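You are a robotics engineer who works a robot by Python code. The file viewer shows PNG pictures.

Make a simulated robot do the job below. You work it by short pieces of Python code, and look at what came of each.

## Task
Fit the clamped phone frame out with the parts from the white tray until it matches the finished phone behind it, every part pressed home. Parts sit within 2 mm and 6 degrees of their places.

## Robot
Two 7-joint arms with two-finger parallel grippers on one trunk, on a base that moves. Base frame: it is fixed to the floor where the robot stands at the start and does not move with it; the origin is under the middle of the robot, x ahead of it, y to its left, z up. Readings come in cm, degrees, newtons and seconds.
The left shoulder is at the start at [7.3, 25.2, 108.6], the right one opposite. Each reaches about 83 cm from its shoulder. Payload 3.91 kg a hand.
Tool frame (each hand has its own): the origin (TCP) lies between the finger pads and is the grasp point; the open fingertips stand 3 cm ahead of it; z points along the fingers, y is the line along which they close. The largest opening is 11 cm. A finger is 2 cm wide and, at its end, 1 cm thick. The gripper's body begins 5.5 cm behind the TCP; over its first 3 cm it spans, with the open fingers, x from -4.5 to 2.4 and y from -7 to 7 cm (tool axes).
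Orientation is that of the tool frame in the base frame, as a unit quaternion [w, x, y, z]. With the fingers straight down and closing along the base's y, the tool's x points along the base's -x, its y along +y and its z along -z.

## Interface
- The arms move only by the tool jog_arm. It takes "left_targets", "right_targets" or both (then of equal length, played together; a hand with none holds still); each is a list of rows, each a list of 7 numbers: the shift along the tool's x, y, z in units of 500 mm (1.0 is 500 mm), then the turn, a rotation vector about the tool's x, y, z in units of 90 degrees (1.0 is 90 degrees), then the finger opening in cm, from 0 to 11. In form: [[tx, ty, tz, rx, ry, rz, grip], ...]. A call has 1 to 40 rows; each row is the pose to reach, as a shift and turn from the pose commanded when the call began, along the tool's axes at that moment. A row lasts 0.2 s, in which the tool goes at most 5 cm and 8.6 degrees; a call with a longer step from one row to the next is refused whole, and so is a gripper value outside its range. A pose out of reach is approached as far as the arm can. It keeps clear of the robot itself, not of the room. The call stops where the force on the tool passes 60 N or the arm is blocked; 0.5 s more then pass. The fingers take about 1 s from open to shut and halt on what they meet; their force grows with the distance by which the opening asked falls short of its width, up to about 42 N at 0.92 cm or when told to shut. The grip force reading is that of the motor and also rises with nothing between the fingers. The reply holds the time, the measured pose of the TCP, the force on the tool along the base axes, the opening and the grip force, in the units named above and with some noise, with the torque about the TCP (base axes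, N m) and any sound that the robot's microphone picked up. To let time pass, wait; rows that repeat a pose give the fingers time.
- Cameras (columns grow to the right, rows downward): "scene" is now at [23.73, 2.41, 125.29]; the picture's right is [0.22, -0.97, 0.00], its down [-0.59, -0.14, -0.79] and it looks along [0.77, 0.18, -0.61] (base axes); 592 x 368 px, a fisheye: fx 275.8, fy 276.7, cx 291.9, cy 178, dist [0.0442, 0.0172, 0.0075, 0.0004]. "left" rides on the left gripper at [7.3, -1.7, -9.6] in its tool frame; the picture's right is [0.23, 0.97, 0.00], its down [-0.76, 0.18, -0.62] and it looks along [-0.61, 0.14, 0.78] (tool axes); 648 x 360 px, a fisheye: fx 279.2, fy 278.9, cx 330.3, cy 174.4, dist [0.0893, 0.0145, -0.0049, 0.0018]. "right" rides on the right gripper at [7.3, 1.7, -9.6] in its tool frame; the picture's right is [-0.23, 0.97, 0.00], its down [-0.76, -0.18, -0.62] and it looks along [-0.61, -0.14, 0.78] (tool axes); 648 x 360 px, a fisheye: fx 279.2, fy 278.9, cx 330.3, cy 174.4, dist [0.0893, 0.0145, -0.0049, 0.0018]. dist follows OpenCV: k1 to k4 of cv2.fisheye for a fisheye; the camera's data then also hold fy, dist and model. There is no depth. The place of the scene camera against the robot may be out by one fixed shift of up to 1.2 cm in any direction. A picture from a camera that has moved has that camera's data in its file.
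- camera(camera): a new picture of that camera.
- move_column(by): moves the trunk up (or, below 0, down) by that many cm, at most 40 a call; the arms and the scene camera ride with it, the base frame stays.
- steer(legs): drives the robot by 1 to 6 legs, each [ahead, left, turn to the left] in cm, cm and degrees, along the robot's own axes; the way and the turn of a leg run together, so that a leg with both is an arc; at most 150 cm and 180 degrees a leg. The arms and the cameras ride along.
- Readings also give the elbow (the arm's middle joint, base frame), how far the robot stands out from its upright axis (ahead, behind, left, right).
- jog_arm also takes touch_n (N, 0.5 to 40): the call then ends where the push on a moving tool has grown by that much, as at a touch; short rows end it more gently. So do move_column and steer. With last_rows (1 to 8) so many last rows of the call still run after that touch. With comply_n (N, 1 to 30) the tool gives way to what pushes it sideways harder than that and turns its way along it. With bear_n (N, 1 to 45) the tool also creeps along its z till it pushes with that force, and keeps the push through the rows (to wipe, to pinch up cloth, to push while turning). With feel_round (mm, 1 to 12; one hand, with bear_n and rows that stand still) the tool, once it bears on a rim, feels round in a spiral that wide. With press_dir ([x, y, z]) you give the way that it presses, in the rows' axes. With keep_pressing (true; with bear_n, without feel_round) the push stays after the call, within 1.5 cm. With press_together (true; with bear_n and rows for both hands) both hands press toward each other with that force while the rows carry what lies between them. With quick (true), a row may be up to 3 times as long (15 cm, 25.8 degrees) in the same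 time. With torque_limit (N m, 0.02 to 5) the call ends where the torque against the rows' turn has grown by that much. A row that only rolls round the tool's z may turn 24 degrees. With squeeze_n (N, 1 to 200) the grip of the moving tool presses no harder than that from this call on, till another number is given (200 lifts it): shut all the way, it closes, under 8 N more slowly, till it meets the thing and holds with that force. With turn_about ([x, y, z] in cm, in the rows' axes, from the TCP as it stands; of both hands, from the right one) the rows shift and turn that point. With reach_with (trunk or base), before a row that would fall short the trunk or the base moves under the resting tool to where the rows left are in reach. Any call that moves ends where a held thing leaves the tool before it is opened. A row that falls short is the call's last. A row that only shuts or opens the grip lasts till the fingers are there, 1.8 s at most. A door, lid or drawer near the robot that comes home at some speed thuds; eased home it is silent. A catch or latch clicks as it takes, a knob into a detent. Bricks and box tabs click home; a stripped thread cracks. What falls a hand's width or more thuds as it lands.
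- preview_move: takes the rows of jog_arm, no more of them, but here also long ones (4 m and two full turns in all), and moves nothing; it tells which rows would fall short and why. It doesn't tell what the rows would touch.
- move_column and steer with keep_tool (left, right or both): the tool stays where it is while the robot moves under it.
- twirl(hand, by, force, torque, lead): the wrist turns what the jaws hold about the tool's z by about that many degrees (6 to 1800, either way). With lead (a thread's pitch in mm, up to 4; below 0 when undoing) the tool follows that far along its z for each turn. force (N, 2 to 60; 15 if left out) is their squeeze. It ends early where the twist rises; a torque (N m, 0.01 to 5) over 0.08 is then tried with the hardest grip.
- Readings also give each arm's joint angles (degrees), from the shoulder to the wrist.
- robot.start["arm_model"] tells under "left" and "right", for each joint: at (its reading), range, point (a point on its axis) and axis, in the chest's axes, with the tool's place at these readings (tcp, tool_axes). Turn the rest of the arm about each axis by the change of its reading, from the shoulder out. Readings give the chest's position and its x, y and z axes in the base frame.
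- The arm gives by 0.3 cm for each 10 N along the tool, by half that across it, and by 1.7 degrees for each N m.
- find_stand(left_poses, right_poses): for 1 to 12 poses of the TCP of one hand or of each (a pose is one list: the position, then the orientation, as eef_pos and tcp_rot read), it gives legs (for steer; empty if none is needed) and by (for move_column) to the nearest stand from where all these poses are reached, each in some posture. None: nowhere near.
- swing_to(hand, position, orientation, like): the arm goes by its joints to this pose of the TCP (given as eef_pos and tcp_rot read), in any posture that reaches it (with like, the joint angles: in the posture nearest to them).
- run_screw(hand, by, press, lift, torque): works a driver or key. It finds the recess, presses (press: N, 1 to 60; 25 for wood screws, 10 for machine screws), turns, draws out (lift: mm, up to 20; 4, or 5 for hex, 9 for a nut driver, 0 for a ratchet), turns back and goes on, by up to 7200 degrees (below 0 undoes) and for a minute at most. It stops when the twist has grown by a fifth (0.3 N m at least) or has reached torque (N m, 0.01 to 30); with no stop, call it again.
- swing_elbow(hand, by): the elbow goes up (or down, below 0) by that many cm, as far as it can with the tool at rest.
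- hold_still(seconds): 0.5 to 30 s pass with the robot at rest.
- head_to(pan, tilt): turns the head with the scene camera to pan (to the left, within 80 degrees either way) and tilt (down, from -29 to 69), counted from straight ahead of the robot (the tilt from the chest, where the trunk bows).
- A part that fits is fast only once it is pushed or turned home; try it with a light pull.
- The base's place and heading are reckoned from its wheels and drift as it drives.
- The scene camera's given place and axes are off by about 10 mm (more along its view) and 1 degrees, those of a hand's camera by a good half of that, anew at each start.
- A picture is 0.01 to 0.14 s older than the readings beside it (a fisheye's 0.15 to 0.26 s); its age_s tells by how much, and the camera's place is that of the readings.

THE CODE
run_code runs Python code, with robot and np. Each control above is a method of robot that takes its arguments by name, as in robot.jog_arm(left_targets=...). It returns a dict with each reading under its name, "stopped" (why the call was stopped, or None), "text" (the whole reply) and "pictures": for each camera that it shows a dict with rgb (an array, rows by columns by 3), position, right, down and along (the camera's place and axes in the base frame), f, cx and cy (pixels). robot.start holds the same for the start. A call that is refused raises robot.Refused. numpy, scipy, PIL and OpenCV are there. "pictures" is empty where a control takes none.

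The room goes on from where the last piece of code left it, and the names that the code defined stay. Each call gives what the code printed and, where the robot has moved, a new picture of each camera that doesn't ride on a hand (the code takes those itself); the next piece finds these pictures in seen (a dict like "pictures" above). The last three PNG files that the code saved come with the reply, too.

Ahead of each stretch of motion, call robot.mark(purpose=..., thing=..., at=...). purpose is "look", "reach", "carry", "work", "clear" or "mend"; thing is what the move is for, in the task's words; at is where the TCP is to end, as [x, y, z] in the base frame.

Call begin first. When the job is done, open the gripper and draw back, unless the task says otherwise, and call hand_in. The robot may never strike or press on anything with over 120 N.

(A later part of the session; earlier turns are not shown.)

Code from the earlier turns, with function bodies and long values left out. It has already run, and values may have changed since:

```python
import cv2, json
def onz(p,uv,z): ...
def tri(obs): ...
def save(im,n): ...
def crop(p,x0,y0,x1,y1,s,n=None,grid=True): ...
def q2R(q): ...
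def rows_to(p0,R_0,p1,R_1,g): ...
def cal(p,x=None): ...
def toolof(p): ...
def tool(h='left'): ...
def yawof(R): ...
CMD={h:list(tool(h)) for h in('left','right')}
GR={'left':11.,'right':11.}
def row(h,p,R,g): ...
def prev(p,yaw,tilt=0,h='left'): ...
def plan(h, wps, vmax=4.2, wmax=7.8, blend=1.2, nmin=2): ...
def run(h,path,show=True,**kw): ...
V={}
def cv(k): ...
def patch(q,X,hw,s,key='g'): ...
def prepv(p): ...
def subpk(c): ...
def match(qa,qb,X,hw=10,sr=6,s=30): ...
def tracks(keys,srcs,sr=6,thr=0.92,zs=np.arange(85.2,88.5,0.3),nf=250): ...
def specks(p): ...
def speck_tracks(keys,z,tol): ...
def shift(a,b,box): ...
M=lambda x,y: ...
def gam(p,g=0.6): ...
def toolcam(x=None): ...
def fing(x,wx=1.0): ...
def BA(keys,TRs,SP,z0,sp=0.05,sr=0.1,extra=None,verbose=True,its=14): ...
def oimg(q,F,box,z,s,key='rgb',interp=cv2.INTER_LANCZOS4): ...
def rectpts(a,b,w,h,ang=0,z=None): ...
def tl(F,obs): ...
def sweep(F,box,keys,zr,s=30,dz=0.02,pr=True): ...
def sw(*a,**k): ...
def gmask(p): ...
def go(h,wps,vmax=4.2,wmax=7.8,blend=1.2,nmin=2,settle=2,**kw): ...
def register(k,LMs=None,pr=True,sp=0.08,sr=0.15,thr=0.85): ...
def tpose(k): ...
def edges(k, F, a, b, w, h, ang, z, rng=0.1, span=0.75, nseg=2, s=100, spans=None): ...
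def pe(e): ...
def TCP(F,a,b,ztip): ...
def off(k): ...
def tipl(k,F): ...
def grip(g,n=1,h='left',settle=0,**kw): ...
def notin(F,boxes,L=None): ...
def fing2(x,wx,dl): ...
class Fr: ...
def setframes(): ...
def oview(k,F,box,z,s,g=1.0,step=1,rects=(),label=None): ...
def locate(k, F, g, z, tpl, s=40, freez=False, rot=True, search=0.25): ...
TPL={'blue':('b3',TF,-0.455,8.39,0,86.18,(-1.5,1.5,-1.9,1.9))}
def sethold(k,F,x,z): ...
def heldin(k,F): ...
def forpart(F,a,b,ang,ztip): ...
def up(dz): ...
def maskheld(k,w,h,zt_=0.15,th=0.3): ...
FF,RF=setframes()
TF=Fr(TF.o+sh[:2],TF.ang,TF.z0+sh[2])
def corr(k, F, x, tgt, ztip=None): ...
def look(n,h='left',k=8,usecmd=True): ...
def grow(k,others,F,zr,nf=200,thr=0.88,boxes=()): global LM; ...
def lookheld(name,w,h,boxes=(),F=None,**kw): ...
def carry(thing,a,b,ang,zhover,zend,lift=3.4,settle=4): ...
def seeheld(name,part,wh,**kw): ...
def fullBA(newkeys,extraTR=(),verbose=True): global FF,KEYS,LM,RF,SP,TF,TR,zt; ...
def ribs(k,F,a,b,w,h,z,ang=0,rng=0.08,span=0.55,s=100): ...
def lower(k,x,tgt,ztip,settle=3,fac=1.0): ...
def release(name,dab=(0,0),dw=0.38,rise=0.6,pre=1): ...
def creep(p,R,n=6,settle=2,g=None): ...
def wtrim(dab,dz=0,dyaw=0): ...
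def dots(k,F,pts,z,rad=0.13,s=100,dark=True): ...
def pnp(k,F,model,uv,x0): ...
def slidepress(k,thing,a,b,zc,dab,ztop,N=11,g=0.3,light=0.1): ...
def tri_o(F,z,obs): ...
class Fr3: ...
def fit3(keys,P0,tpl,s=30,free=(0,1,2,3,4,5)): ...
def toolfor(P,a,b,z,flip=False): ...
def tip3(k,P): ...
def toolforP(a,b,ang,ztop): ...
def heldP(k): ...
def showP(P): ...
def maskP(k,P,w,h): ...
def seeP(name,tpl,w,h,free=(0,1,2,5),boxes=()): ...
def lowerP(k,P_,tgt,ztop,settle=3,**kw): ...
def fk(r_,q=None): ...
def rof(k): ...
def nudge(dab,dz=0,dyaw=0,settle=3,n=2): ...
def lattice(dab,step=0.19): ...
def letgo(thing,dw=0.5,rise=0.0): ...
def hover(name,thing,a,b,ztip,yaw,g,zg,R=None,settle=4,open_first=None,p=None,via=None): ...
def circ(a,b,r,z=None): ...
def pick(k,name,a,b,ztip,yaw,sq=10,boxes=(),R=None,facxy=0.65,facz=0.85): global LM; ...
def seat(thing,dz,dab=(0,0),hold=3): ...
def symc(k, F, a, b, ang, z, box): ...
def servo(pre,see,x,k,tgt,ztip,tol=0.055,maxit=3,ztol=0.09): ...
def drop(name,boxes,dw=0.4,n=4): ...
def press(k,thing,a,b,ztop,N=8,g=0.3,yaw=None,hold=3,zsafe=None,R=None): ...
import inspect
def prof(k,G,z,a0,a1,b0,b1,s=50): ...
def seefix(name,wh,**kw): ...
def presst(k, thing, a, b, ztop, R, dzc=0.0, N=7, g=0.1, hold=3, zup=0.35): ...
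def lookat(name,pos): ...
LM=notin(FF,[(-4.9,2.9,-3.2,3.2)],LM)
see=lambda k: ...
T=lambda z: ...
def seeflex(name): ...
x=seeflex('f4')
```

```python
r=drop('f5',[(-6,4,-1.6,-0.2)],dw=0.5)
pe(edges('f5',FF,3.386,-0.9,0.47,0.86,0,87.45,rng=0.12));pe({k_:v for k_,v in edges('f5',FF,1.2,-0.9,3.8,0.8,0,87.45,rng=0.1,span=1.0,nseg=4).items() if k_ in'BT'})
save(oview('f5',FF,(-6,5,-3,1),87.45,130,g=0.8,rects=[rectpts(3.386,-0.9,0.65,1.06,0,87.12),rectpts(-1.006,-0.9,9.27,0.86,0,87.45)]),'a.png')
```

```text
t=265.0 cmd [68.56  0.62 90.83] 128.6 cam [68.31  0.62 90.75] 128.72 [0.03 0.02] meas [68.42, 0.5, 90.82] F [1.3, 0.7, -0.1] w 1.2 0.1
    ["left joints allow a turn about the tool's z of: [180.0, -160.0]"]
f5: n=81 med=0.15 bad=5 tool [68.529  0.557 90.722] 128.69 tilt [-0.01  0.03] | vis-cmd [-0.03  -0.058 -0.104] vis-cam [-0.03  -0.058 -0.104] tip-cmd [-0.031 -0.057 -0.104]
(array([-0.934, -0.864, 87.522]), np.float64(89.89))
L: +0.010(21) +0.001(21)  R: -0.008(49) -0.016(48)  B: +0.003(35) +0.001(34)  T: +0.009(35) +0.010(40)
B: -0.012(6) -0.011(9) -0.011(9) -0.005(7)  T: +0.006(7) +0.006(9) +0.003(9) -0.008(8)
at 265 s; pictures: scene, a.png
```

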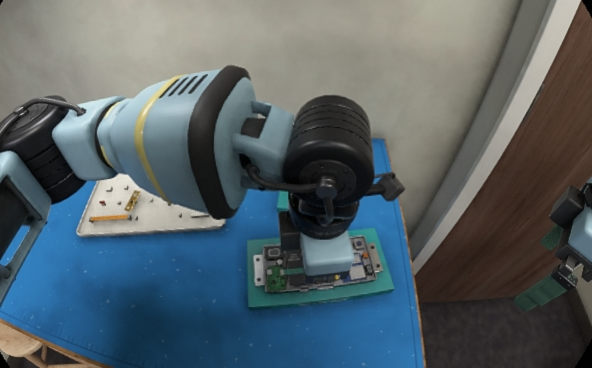

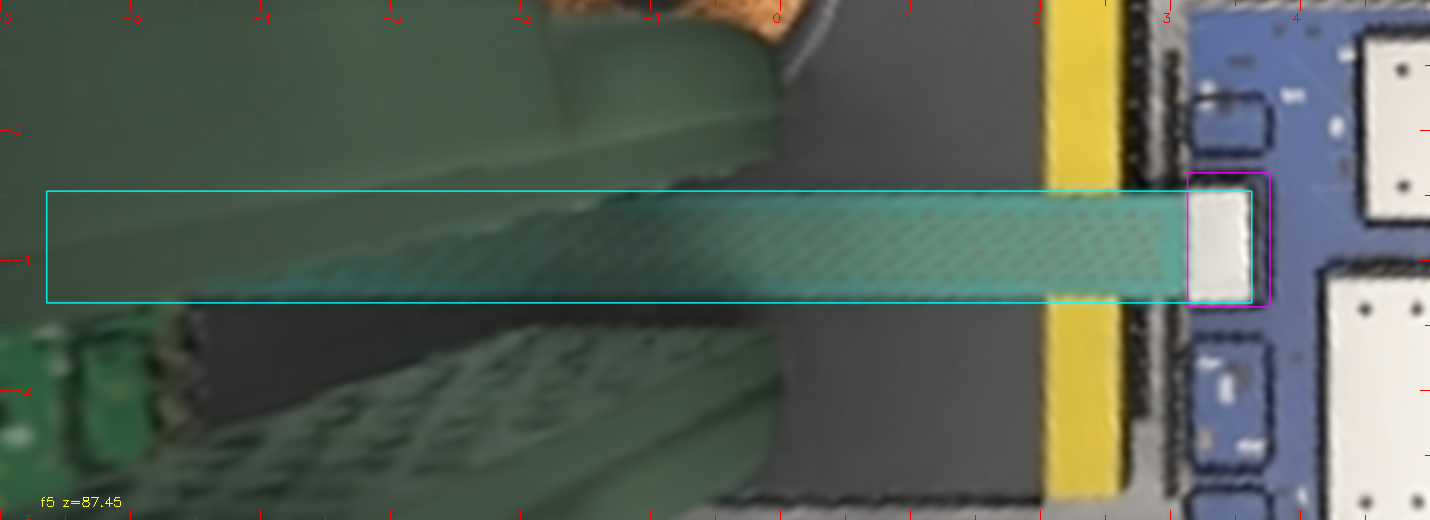

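```python
def pressf(k,thing,a,b,ztop,N=8,g=0.1,hold=3,R=None,up=0.38):
    # rise clear with the fingers as they are, close, then press
    d,_=off(k);c,cR=CMD['left'];R=cR if R is None else R;g0=GR['left'];zc=ztop+0.07
    robot.mark(purpose='work',thing=thing,at=TCP(FF,a,b,ztop).round(1).tolist())
    l0=FF.l(c+d);z0=l0[2]-3;z1=max(zc+up,z0);T=lambda f,z:TCP(FF,l0[0]+f*(a-l0[0]),l0[1]+f*(b-l0[1]),z)-d
    W=[(T(0.1,z0+0.6*(z1-z0)),g0 if z0<zc+0.1 else g),(T(0.55,z1),g),(T(1,z1),g)]+[(T(1,z1),g)]*int(g0-g>1.6)
    ze=zc-0.036*N;W+=[(T(1,z),g) for z in list(np.linspace(z1,ze,max(3,int(np.ceil((z1-ze)/0.2))+1))[1:])+[ze]*hold]
    r=run('left',[(p,R,g_) for p,g_ in W],squeeze_n=200);print('mean force',r.get('left_mean force'),r['left_moment']);r['snap']='snap' in r['text'];return r
r=pressf('f5','teal flex',-1.0,-1.0,87.44,N=8,g=0.15)
```

```text
t=267.1 cmd [68.41  0.58 90.53] 128.6 cam [68.2   0.57 90.64] 128.69 [0.05 0.15] meas [68.36, 0.54, 90.77] F [-1.2, -0.1, 5.6] w 0.01 32.8
    ["left joints allow a turn about the tool's z of: [180.0, -160.0]", 'heard: snap']
mean force [-0.04, 0.13, 5.11] [0.03, 0.02, 0.02]
at 267 s; pictures: scene
```

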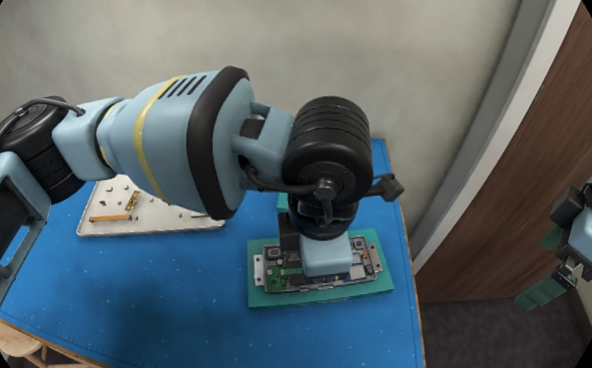

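```python
LM=notin(FF,[(-6,4,-1.6,-0.2)],LM)
r=hover('h1','orange flex',-8.43,-6.72+0.18,87.05,130,1.65,86.25)
save(oview('h1',TF,(-14,-2,-9,-4),86.36,120,g=0.9,rects=[(-8.43,-6.72,9.27,0.86,0)]),'a.png');save(V['h1']['rgb'],'b.png')
pe(edges('h1',TF,-4.03,-6.72,0.47,0.86,0,86.36,rng=0.12));pe({k_:v for k_,v in edges('h1',TF,-6.0,-6.72,3.2,0.8,0,86.36,rng=0.12,span=1.0,nseg=4).items() if k_ in'BT'})
print(sw(TF,(-5,-3.6,-7.3,-6.1),['h1','o1','o2','tr2s'],(86.1,86.7),dz=0.02))
```

```text
t=270.4 cmd [55.73 36.88 90.21] 130.0 cam [55.6  36.81 90.2 ] 129.95 [ 0.06 -0.05] meas [55.63, 36.78, 90.41] F [-0.5, 0.1, 0.0] w 1.66 0.0
    ["left joints allow a turn about the tool's z of: [130.0, -200.0]"]
[115.8, 70.5, -86.6, 111.3, -91.3, 90.0, -35.4]
h1: n=24 med=0.61 bad=11 tool [55.664 36.751 90.276] 130.0 tilt [ 0.01 -0.01] | vis-cmd [-0.07  -0.132  0.065] vis-cam [-0.07  -0.132  0.065] tip-cmd [-0.07  -0.132  0.065]
(array([-8.373, -6.679, 87.115]), np.float64(90.0))
L: -0.051(17) -0.047(21)  R: +0.032(35) +0.031(34)  B: -0.049(8) -0.046(13)  T: +0.035(30) +0.034(27)
B: -0.032(8) -0.030(7) -0.029(8) -0.023(8)  T: +0.033(9) +0.018(8) +0.024(7) +0.011(8)
{'h1/o1': (86.46, 0.91), 'h1/o2': (86.46, 0.9), 'h1/tr2s': (86.4, 0.33), 'o1/o2': (86.5, 0.98), 'o1/tr2s': (86.42, 0.32), 'o2/tr2s': (86.42, 0.32)}
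at 270 s; pictures: scene, a.png, b.png
```

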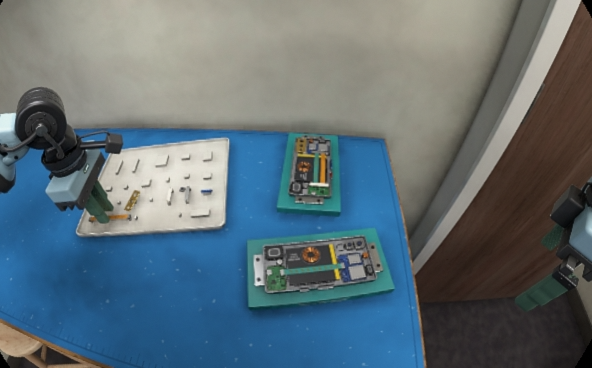

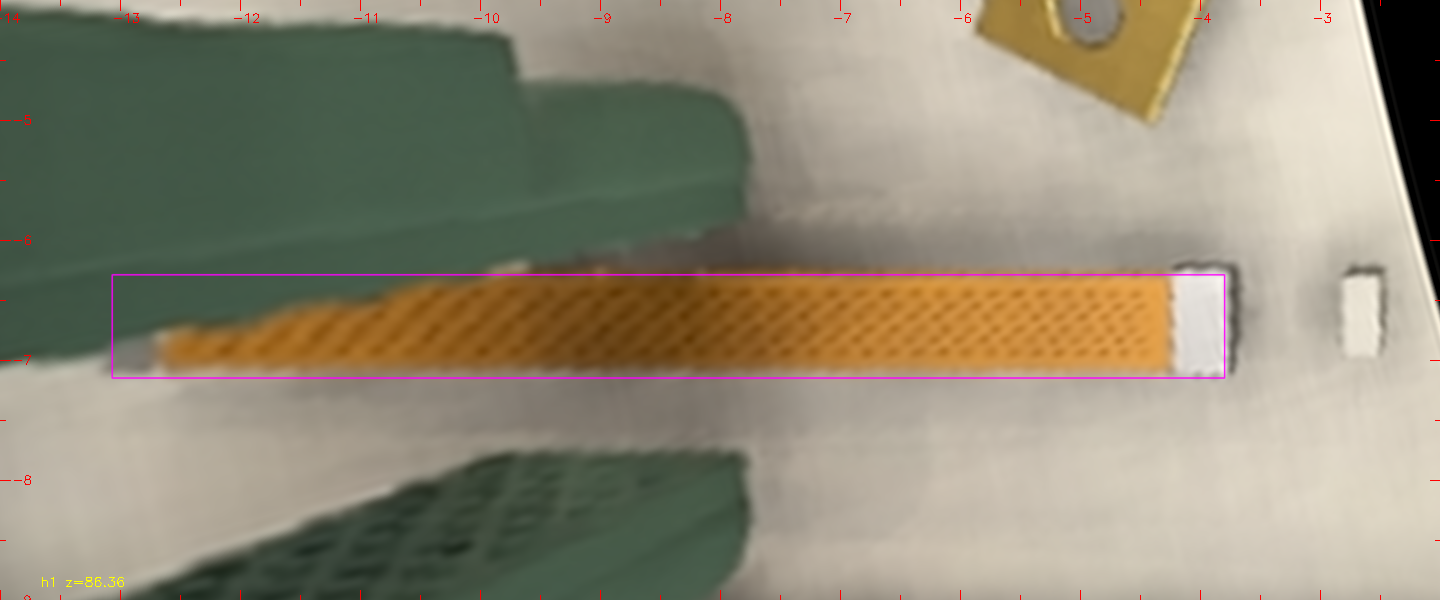

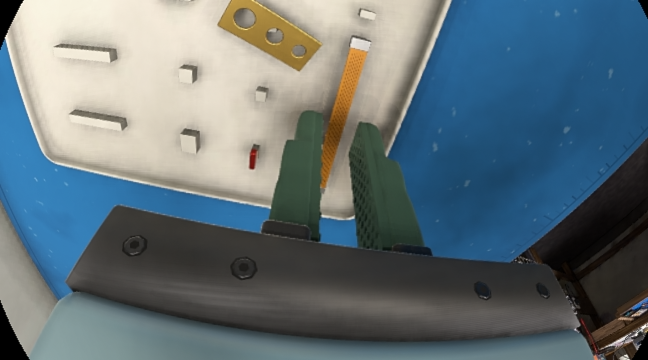

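```python
r=pick('h1','h2',-8.36,-6.66,86.35,130,sq=8,boxes=[(-13.4,-3.4,-7.6,-5.6)],facz=-0.5)
save(oview('h2',TF,(-14,-2,-9,-4),86.48,120,g=0.9,rects=[(-8.36,-6.66,9.27,0.86,0)]),'a.png')
pe(edges('h2',TF,-3.96,-6.66,0.47,0.86,0,86.48,rng=0.12));pe({k_:v for k_,v in edges('h2',TF,-5.7,-6.66,2.8,0.8,0,86.48,rng=0.12,span=1.0,nseg=4).items() if k_ in'BT'})
```

```text
t=272.6 cmd [55.73 36.84 89.54] 130.0 cam [55.72 36.8  89.49] 129.91 [ 0.16 -0.11] meas [55.54, 36.74, 89.52] F [-0.7, 0.1, -0.1] w 0.75 8.7
    ["left joints allow a turn about the tool's z of: [130.0, -200.0]"]
h2: n=24 med=0.42 bad=10 tool [55.655 36.727 89.549] 130.02 tilt [-0.03 -0.01] | vis-cmd [-0.078 -0.112  0.005] vis-cam [-0.078 -0.112  0.005] tip-cmd [-0.08  -0.112  0.005]
(array([-8.362, -6.703, 86.388]), np.float64(90.02))
L: +0.008(18) +0.004(21)  R: -0.019(43) -0.026(35)  B: +0.035(10) +0.038(12)  T: -0.048(32) -0.046(33)
B: +0.039(8) +0.042(9) +0.045(9) +0.044(9)  T: -0.048(8) -0.055(8) -0.066(7) -0.057(8)
at 273 s; pictures: scene, a.png
```

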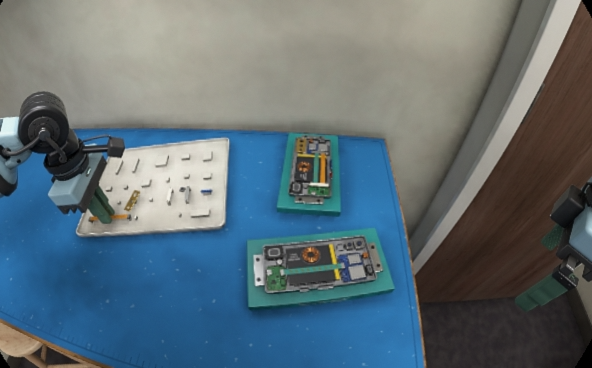

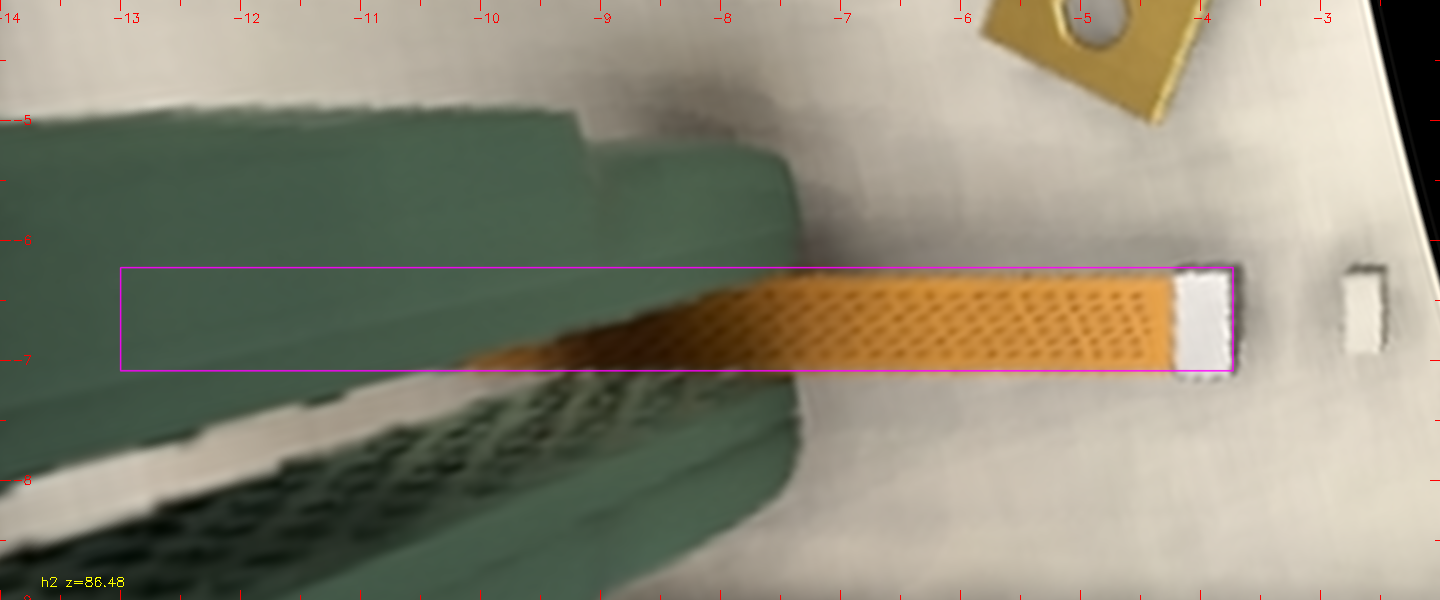

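```python
sethold('h2',TF,(-8.374,-6.705,-0.02),86.48)
r=carry('orange flex',-1.012-0.02,-2.20+0.09,-0.1,87.9,87.45)
x=seeflex('h3')
save(oview('h3',FF,(-7,6,-5,1),87.12,110,g=0.8,rects=[(3.388,-2.2,0.65,1.06,0),rectpts(x[0],x[1],9.27,0.86,x[2],x[3]),(-5.413,-2.2,0.65,1.06,0)]),'a.png')
```

```text
in hand [-0.012  0.002  2.908] -180.04
t=276.1 cmd [67.5  -0.15 91.1 ] 128.7 cam [67.49 -0.21 91.12] 128.91 [ 0.15 -0.13] meas [67.51, -0.27, 91.17] F [-0.2, -0.5, -0.2] w 0.75 9.1
    ["left joints allow a turn about the tool's z of: [190.0, -150.0]"]
[117.5, 13.7, -88.5, 108.3, -91.5, 91.4, 17.4]
h3: n=72 med=0.19 bad=3 tool [67.639 -0.262 91.09 ] 129.0 tilt [ 0.13 -0.19] | vis-cmd [ 0.135 -0.108 -0.01 ] vis-cam [ 0.135 -0.108 -0.01 ] tip-cmd [ 0.142 -0.118 -0.01 ]
tips (array([-0.839, -2.072, 87.89 ]), np.float64(90.2)) expected [-0.851 -2.074 87.982] 0.16 plugs [-5.251 -2.086] [ 3.549 -2.062]
L: -0.000(18) -0.006(19)  R: -0.002(49) -0.009(41)  B: +0.018(37) +0.010(40)  T: +0.009(33) +0.007(37)
B: +0.001(14) -0.001(17) -0.007(8) -0.009(10)  T: +0.009(18) +0.011(24) -0.004(18) +0.008(22)
at 276 s; pictures: scene, a.png
```

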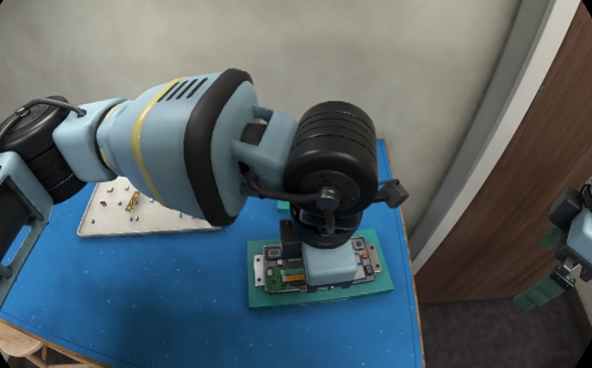

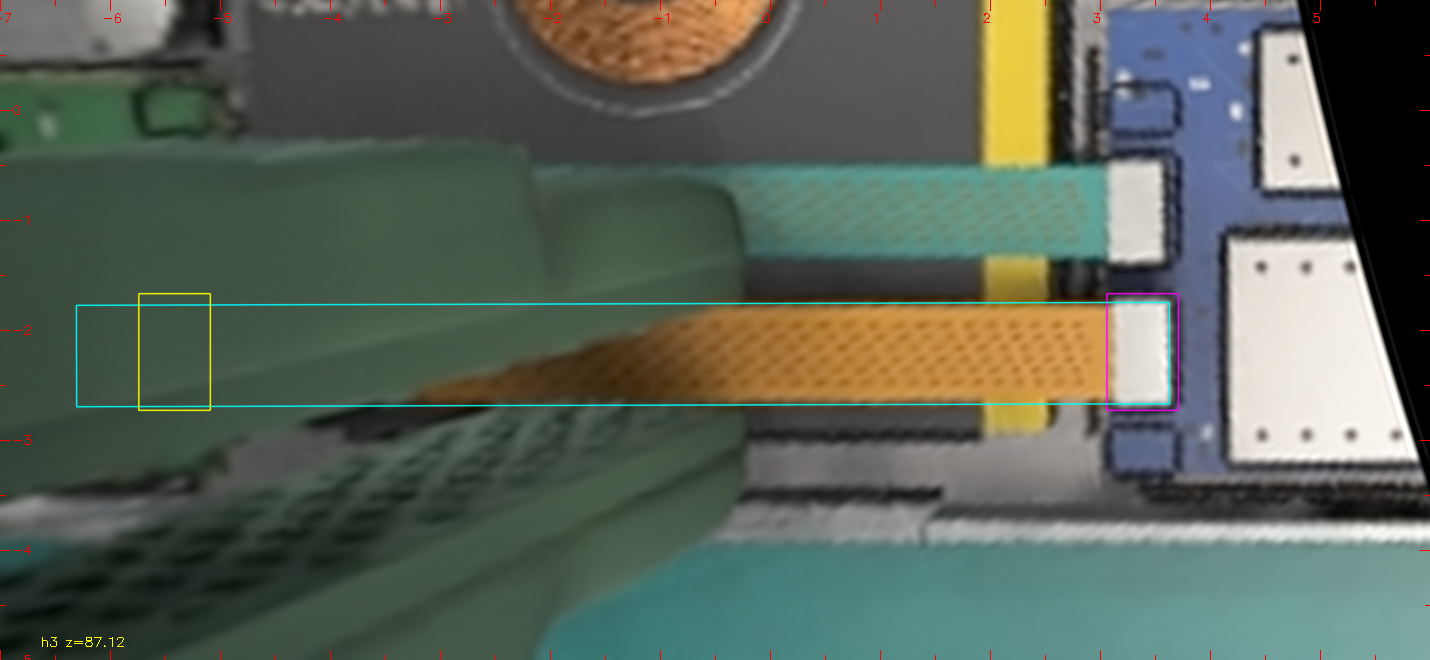

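```python
x,k=servo('h4',seeflex,x,'h3',(-1.012,-2.20,0),87.65,tol=0.05)
print(x,k)
```

```text
lattice (1, 2) gives [-0.131 -0.092] wanted [-0.161 -0.126]
t=277.4 cmd [67.36 -0.12 90.86] 128.7 cam [67.38 -0.16 90.94] 128.86 [ 0.17 -0.17] meas [67.45, -0.18, 90.86] F [0.5, 0.0, 0.7] w 0.75 8.7
    ["left joints allow a turn about the tool's z of: [190.0, -150.0]"]
h40: n=63 med=0.21 bad=4 tool [67.476 -0.217 90.869] 129.0 tilt [ 0.15 -0.18] | vis-cmd [ 0.118 -0.097  0.009] vis-cam [ 0.118 -0.097  0.009] tip-cmd [ 0.126 -0.106  0.009]
tips (array([-0.976, -2.17 , 87.669]), np.float64(90.19)) expected [-0.988 -2.172 87.761] 0.15 plugs [-5.388 -2.183] [ 3.412 -2.16 ]
L: +0.000(17) -0.007(18)  R: -0.005(50) -0.010(43)  B: +0.014(31) +0.005(34)  T: +0.008(32) +0.007(33)
B: +0.001(14) -0.002(18) +0.002(10) -0.009(8)  T: +0.008(17) +0.009(21) -0.005(15) +0.007(19)
[-0.98843371 -2.17157282  0.14882137 87.76098936] h40
at 277 s; pictures: scene
```

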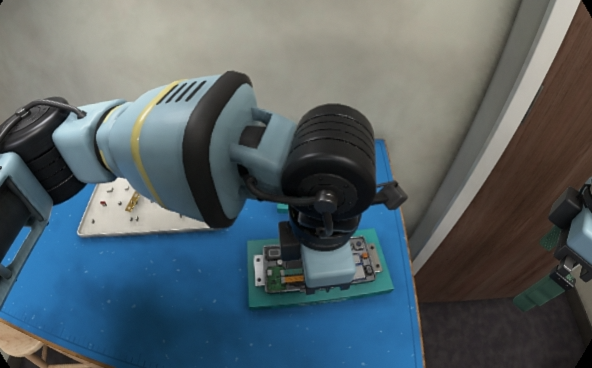

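```python
r=drop('h5',[(-6,4,-2.9,-1.5)],dw=0.45)
for b in(-2.2,-0.9): pe(edges('h5',FF,3.386,b,0.47,0.86,0,87.43,rng=0.12));pe({k_:v for k_,v in edges('h5',FF,1.5,b,3.0,0.8,0,87.43,rng=0.1,span=1.0,nseg=4).items() if k_ in'BT'})
save(oview('h5',FF,(-6,5,-4,0.5),87.43,130,g=0.8,rects=[rectpts(3.388,-2.2,0.65,1.06,0,87.12),rectpts(-1.012,-2.2,9.27,0.86,0,87.43)]),'a.png')
```

```text
t=278.6 cmd [67.36 -0.12 90.86] 128.7 cam [67.3  -0.29 90.86] 128.99 [ 0.21 -0.2 ] meas [67.34, -0.24, 90.91] F [-0.3, -0.3, 0.0] w 1.27 0.1
    ["left joints allow a turn about the tool's z of: [190.0, -150.0]"]
h5: n=61 med=0.20 bad=3 tool [67.398 -0.273 90.872] 128.99 tilt [ 0.12 -0.17] | vis-cmd [ 0.04  -0.153  0.012] vis-cam [ 0.04  -0.153  0.012] tip-cmd [ 0.047 -0.162  0.012]
(array([-0.982, -2.267, 87.672]), np.float64(90.18))
L: -0.026(17) -0.024(20)  R: +0.014(50) +0.004(42)  B: +0.002(40) -0.006(41)  T: +0.019(39) +0.020(36)
B: +0.006(14) +0.005(15) -0.000(12) -0.004(6)  T: -0.002(14) -0.002(15) +0.001(11) +0.001(11)
L: +0.000(17) -0.003(17)  R: +0.003(49) -0.003(51)  B: +0.020(41) +0.017(43)  T: +0.006(36) +0.012(38)
B: -0.007(9) -0.001(11) -0.004(8) +0.002(8)  T: +0.000(10) -0.004(11) +0.005(8) -0.003(8)
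at 279 s; pictures: scene, a.png
```

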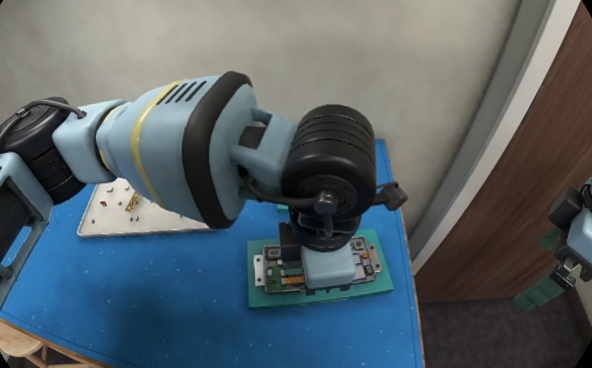

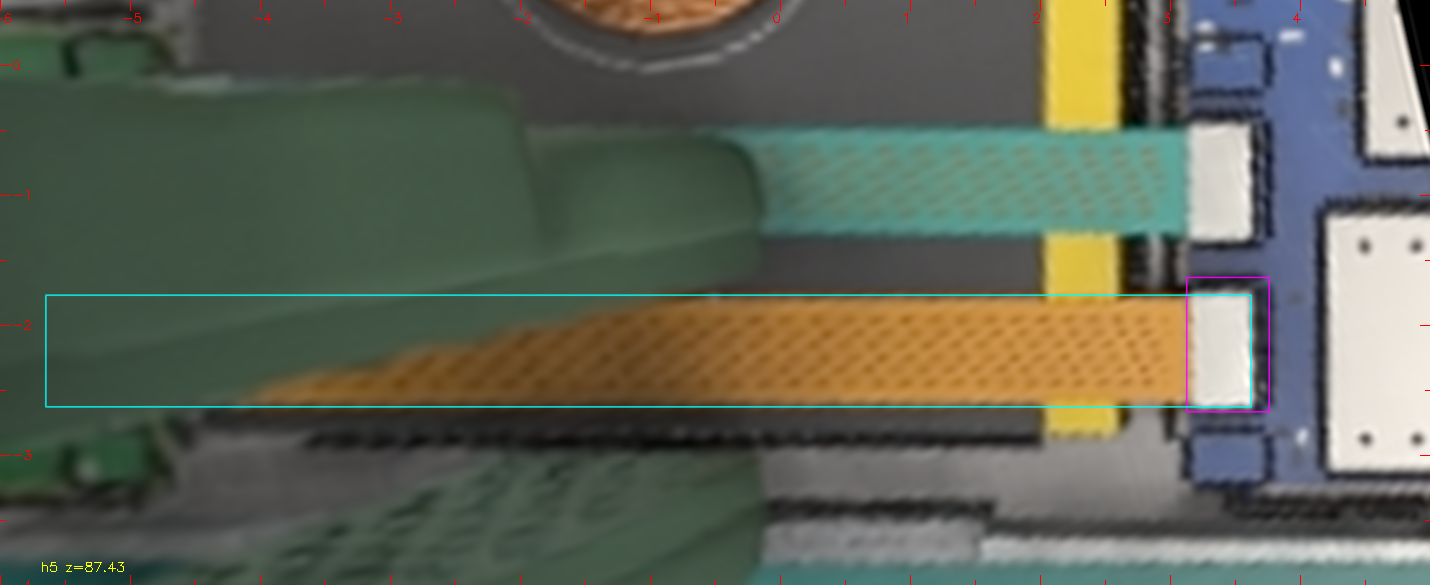

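```python
r=pressf('h5','orange flex',-1.0,-2.38,87.42,N=8,g=0.15)
ims=[oview(k,TF,(1.5,9,-5,1),86.47,70,g=1.2,rects=[(3.45,-2.35,0.7,3.45,0),(7.1,-2.35,0.7,3.45,0)]) for k in('tr1','c1','C1','f1','k1','e1')]
save(np.vstack([np.hstack(ims[:3]),np.hstack(ims[3:])]),'a.png')
save(np.hstack([crop(V['f1'],190,0,330,110,6,grid=False) if False else cv2.resize(V['f1']['rgb'][0:110,190:330],None,fx=5,fy=5,interpolation=cv2.INTER_CUBIC),cv2.resize(V['c1']['rgb'][55:165,440:580],None,fx=5,fy=5,interpolation=cv2.INTER_CUBIC)]),'b.png')
```

```text
t=280.7 cmd [67.26 -0.18 90.39] 128.7 cam [67.06 -0.08 90.55] 129.0 [ 0.27 -0.12] meas [67.26, -0.1, 90.72] F [-0.7, 0.6, 8.7] w 0.0 29.3
    ["left joints allow a turn about the tool's z of: [190.0, -150.0]", 'heard: snap']
mean force [-0.66, 0.75, 8.74] [0.03, 0.08, 0.04]
at 281 s; pictures: scene, a.png, b.png
```

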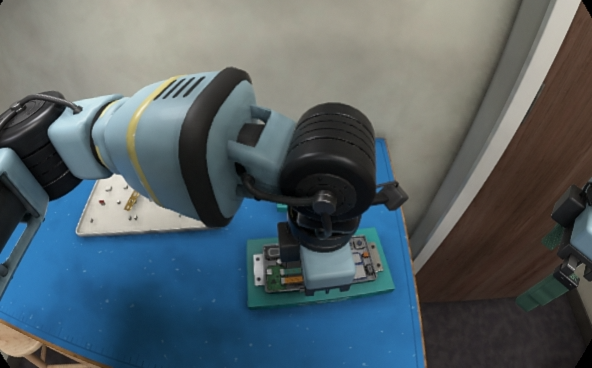

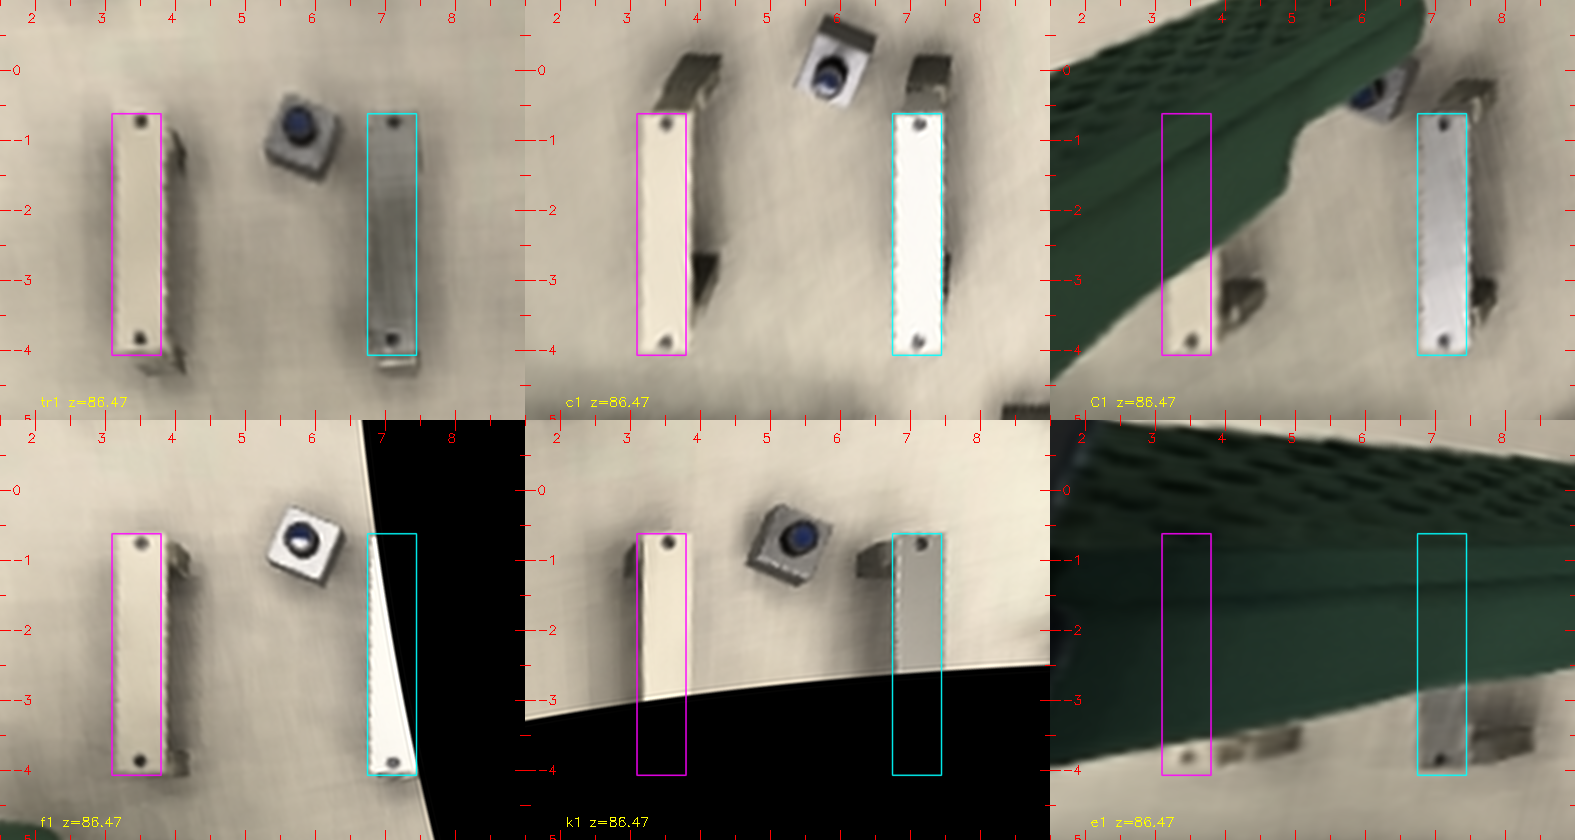

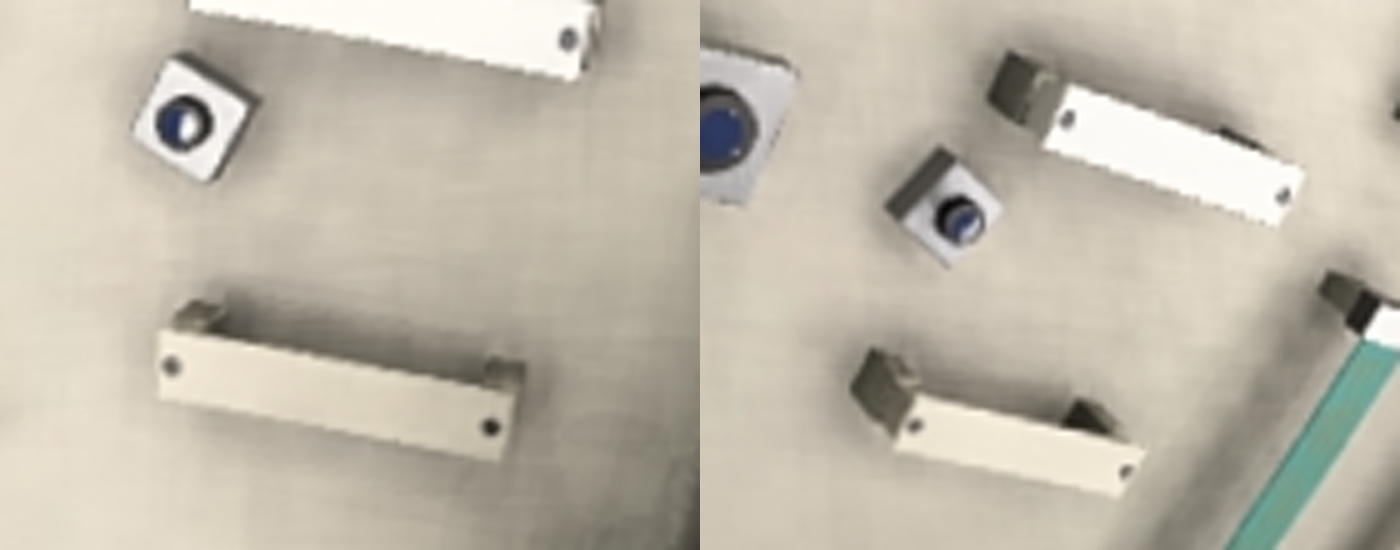

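```python
LM=notin(FF,[(-6,4,-2.9,-1.5)],LM)
r=hover('v1','silver bracket',7.13,-2.31+0.1,87.15,130,4.2,86.38)
def dotpose(k,F,a,b,z,ang=0,L=1.55):
    t=np.radians(ang);u=np.array([-np.sin(t),np.cos(t)]);uv=dots(k,F,[np.array([a,b])+L*u,np.array([a,b])-L*u],z,rad=0.17)
    q=cv(k);P_=np.array([F.l(onz(q,u_,z+F.z0)) for u_ in uv]);d=P_[0]-P_[1]
    return np.r_[P_.mean(0)[:2],np.degrees(np.arctan2(-d[0],d[1])),z].round(3),round(np.linalg.norm(d),3),uv
x,L,uv1=dotpose('v1',TF,7.13,-2.31,86.48);print(x,L)
for j in('c1','C1','tr1'):
    _,Lj,uvj=dotpose(j,TF,7.13,-2.31,86.48);print(j,Lj,[TF.l(tri([(cv('v1'),uv1[i]),(cv(j),uvj[i])])[0]).round(3) for i in(0,1)])
save(oview('v1',TF,(3,11,-6,1.5),86.48,120,g=1.1,rects=[(x[0],x[1],0.7,3.4,x[2])]),'a.png')
```

```text
t=283.6 cmd [69.05 27.75 90.31] 130.0 cam [68.94 27.58 90.41] 129.76 [ 0.03 -0.21] meas [68.84, 27.63, 90.44] F [0.4, -0.1, 0.7] w 4.17 0.1
    ["left joints allow a turn about the tool's z of: [140.0, -190.0]"]
[117.7, 44.1, -88.2, 96.6, -91.2, 90.4, -24.0]
v1: n=4 med=0.29 bad=1 tool [69.023 27.644 90.315] 130.14 tilt [-0.04 -0.04] | vis-cmd [-0.03  -0.103  0.004] vis-cam [-0.03  -0.103  0.004] tip-cmd [-0.032 -0.105  0.004]
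(array([ 7.19 , -2.303, 87.154]), np.float64(90.14))
[ 7.107 -2.286  0.265 86.48 ] 3.101
c1 3.101 [array([ 7.148, -0.729, 86.552]), array([ 7.133, -3.826, 86.527])]
C1 3.081 [array([ 7.179, -0.729, 86.609]), array([ 7.163, -3.812, 86.56 ])]
tr1 3.105 [array([ 7.119, -0.743, 86.491]), array([ 7.098, -3.844, 86.452])]
at 284 s; pictures: scene, a.png
```

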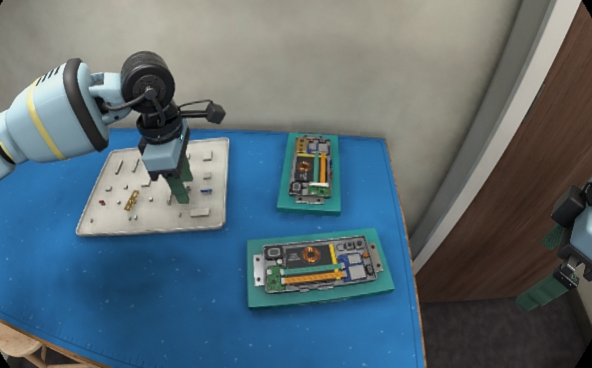

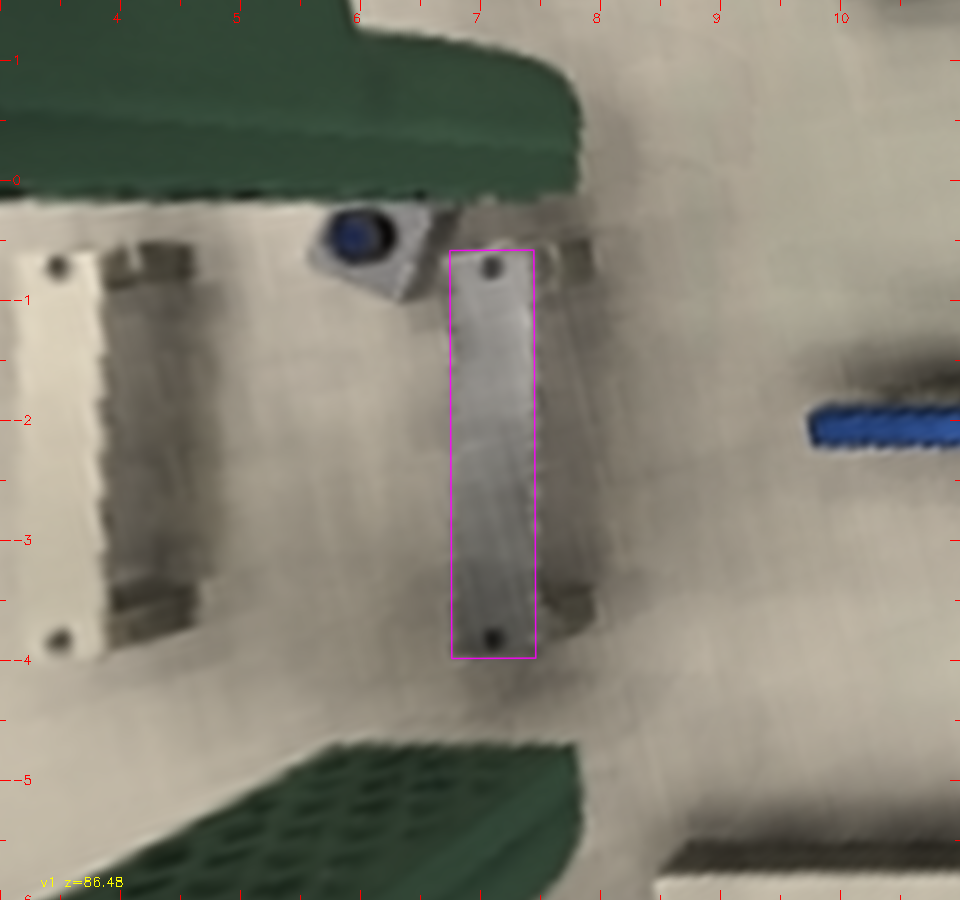

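```python
r=pick('v1','v2',7.107,-2.286,86.45,130.2,sq=10,boxes=[(6.4,7.9,-4.3,-0.3)],facz=0)
x,L,uv=dotpose('v2',TF,7.107,-2.286,86.48);print(x,L)
save(oview('v2',TF,(4,10,-6,1.5),86.48,120,g=1.1,rects=[(x[0],x[1],0.7,3.4,x[2])]),'a.png')
```

```text
t=286.0 cmd [69.   27.78 89.61] 130.1 cam [68.92 27.9  89.56] 130.23 [ 0.03 -0.15] meas [68.89, 27.75, 89.67] F [0.4, -0.5, 0.3] w 3.38 12.0
    ["left joints allow a turn about the tool's z of: [140.0, -190.0]"]
v2: n=5 med=0.73 bad=3 tool [69.103 27.802 89.574] 130.09 tilt [-0.02 -0.04] | vis-cmd [ 0.101  0.018 -0.037] vis-cam [ 0.101  0.018 -0.037] tip-cmd [ 0.1    0.016 -0.037]
(array([ 7.12 , -2.139, 86.413]), np.float64(90.09))
[ 7.117 -2.157  0.401 86.48 ] 3.137
at 286 s; pictures: scene, a.png
```

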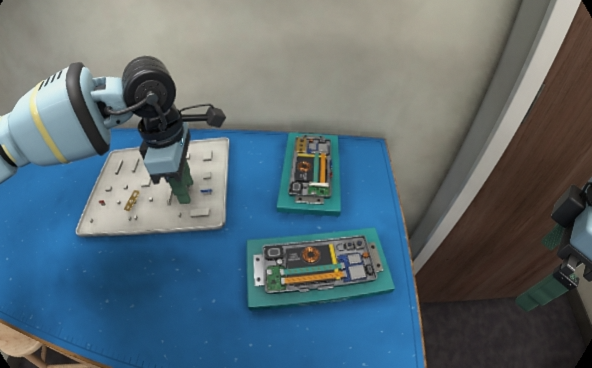

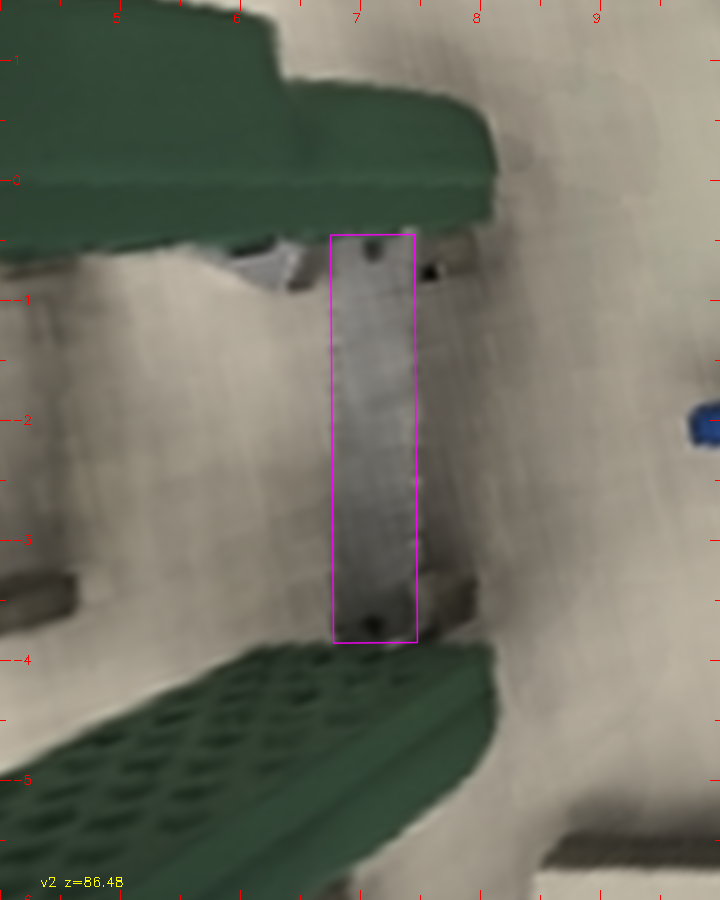

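```python
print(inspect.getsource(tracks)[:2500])
def relreg(k,j,zfun=None,boxes=(),nf=150):
    # register view k on view j (close by), features put on the plane found by a third view where there is one
    pass
grow('v1',['e1','e2','C1','C2','c1','f1','tr1'],TF,(85.2,86.7),boxes=[(6.4,7.9,-4.3,-0.3)])
register('v1');register('v2');print(tipl('v1',TF),tipl('v2',TF))
print(dotpose('v1',TF,7.107,-2.286,86.48)[:2],dotpose('v2',TF,7.117,-2.157,86.48)[:2])
```

```text
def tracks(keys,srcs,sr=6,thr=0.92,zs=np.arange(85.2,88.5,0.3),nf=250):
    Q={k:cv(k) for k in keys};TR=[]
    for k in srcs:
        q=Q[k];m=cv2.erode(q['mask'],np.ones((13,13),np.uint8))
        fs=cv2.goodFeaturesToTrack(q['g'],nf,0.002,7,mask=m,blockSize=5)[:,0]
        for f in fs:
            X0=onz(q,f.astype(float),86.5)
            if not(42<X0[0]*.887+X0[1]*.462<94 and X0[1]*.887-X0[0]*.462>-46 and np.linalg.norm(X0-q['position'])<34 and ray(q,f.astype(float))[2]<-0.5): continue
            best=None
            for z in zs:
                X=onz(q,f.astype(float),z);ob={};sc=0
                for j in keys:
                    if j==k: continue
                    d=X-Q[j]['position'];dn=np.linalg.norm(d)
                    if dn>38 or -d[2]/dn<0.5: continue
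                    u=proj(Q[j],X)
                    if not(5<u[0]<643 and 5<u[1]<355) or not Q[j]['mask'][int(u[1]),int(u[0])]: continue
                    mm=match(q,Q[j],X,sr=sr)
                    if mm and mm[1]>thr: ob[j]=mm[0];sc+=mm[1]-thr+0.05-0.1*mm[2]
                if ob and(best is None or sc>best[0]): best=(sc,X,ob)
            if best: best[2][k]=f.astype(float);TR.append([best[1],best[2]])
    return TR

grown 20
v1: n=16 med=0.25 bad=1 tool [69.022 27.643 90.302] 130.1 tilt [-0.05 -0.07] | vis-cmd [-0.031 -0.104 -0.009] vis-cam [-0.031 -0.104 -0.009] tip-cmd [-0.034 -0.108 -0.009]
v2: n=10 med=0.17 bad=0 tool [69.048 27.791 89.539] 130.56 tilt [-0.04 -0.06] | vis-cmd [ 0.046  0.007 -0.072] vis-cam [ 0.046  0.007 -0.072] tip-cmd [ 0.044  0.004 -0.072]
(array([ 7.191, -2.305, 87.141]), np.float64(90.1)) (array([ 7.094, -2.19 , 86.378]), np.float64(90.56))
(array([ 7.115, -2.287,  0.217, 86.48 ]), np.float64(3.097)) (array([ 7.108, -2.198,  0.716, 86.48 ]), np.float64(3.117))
at 286 s; pictures: none, as the robot has not moved
```

```python
x,L,uv=dotpose('v2',TF,7.117,-2.19,86.50);sethold('v2',TF,(x[0],x[1]+0.005,x[2]-0.1),86.50)
def seebr(name):
    lookheld(name,0.9,3.6);hp_,ha=heldin(name,FF);xx,L,_=dotpose(name,FF,hp_[0],hp_[1],hp_[2],ha)
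    print('tips',tipl(name,FF),'expected',hp_.round(3),round(ha,2),'dots',xx,L);return np.array([hp_[0],hp_[1],ha,hp_[2]])
r=carry('silver bracket',3.388,-1.55,0,87.92,87.54)
x=seebr('v3')
save(oview('v3',FF,(0.5,7,-5,2),87.12,130,g=0.8,rects=[(3.388,0,0.645,0.45,0),rectpts(x[0],x[1],0.7,3.4,x[2],x[3]),(3.387,-3.1,0.645,0.45,0)]),'a.png')
```

```text
in hand [0.026 0.002 2.878] -179.9
t=289.1 cmd [70.69 -3.22 91.12] 128.7 cam [70.51 -3.25 90.98] 128.7 [0.04 0.09] meas [70.59, -3.2, 91.16] F [-1.1, 0.4, -0.9] w 3.38 11.7
    ["left joints allow a turn about the tool's z of: [180.0, -150.0]"]
[118.0, 6.4, -88.9, 99.1, -91.3, 91.2, 15.3]
v3: n=77 med=0.22 bad=5 tool [70.661 -3.332 91.039] 128.81 tilt [0.04 0.03] | vis-cmd [-0.026 -0.115 -0.081] vis-cam [-0.026 -0.115 -0.081] tip-cmd [-0.024 -0.113 -0.081]
tips (array([ 3.435, -1.638, 87.839]), np.float64(90.0)) expected [ 3.461 -1.64  87.961] 0.11 dots [ 3.453 -1.636 -0.174 87.961] 3.097
at 289 s; pictures: scene, a.png
```

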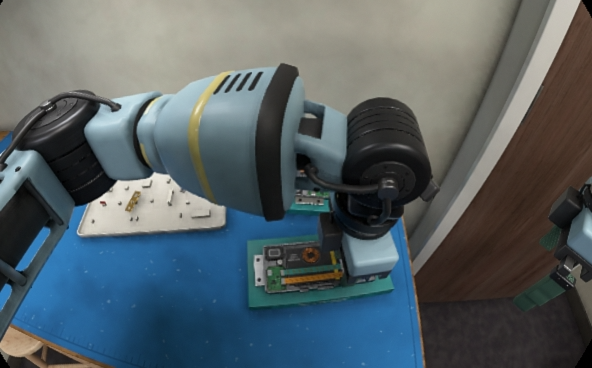

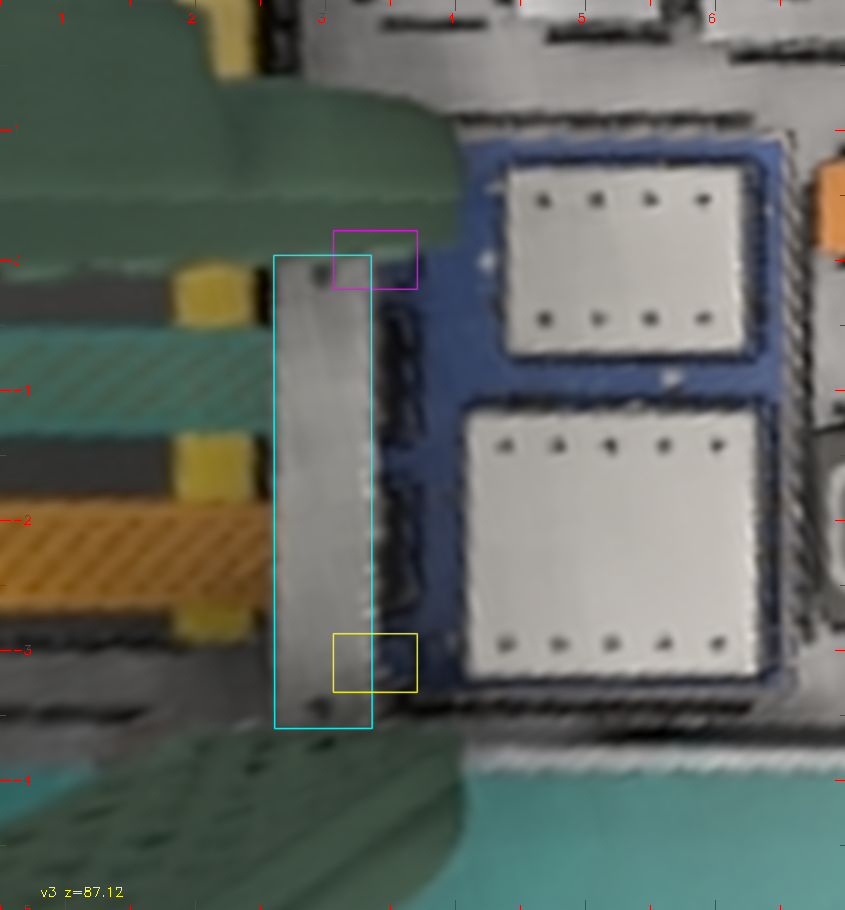

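```python
x,k=servo('v4',seebr,x,'v3',(3.393,-1.55,0.1),87.64,tol=0.05)
print(x,k)
```

```text
lattice (1, 0) gives [-0.091  0.123] wanted [-0.068  0.09 ]
t=290.2 cmd [70.72 -3.09 90.92] 128.7 cam [70.59 -3.1  90.85] 128.77 [0.06 0.17] meas [70.65, -3.13, 90.96] F [-0.2, -0.2, 0.5] w 3.38 12.1
    ["left joints allow a turn about the tool's z of: [180.0, -150.0]"]
v40: n=73 med=0.27 bad=6 tool [70.761 -3.174 90.833] 128.8 tilt [0.08 0.06] | vis-cmd [ 0.04  -0.087 -0.088] vis-cam [ 0.04  -0.087 -0.088] tip-cmd [ 0.045 -0.084 -0.088]
tips (array([ 3.375, -1.458, 87.633]), np.float64(90.0)) expected [ 3.401 -1.46  87.755] 0.1 dots [ 3.391 -1.454 -0.156 87.755] 3.094
lattice (0, 1) gives [-0.017 -0.101] wanted [-0.008 -0.09 ]
t=291.3 cmd [70.64 -3.13 90.92] 128.7 cam [70.48 -3.12 90.76] 128.74 [-0.01  0.12] meas [70.59, -3.23, 90.87] F [-0.1, -0.1, -0.8] w 3.38 12.0
    ["left joints allow a turn about the tool's z of: [180.0, -150.0]"]
v41: n=76 med=0.24 bad=4 tool [70.674 -3.24  90.839] 128.78 tilt [0.08 0.03] | vis-cmd [ 0.032 -0.109 -0.082] vis-cam [ 0.032 -0.109 -0.082] tip-cmd [ 0.036 -0.107 -0.082]
tips (array([ 3.373, -1.568, 87.639]), np.float64(89.97)) expected [ 3.399 -1.57  87.762] 0.08 dots [ 3.394 -1.572 -0.057 87.762] 3.11
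[ 3.39878128 -1.57015126  0.07780764 87.76154968] v41
at 291 s; pictures: scene
```

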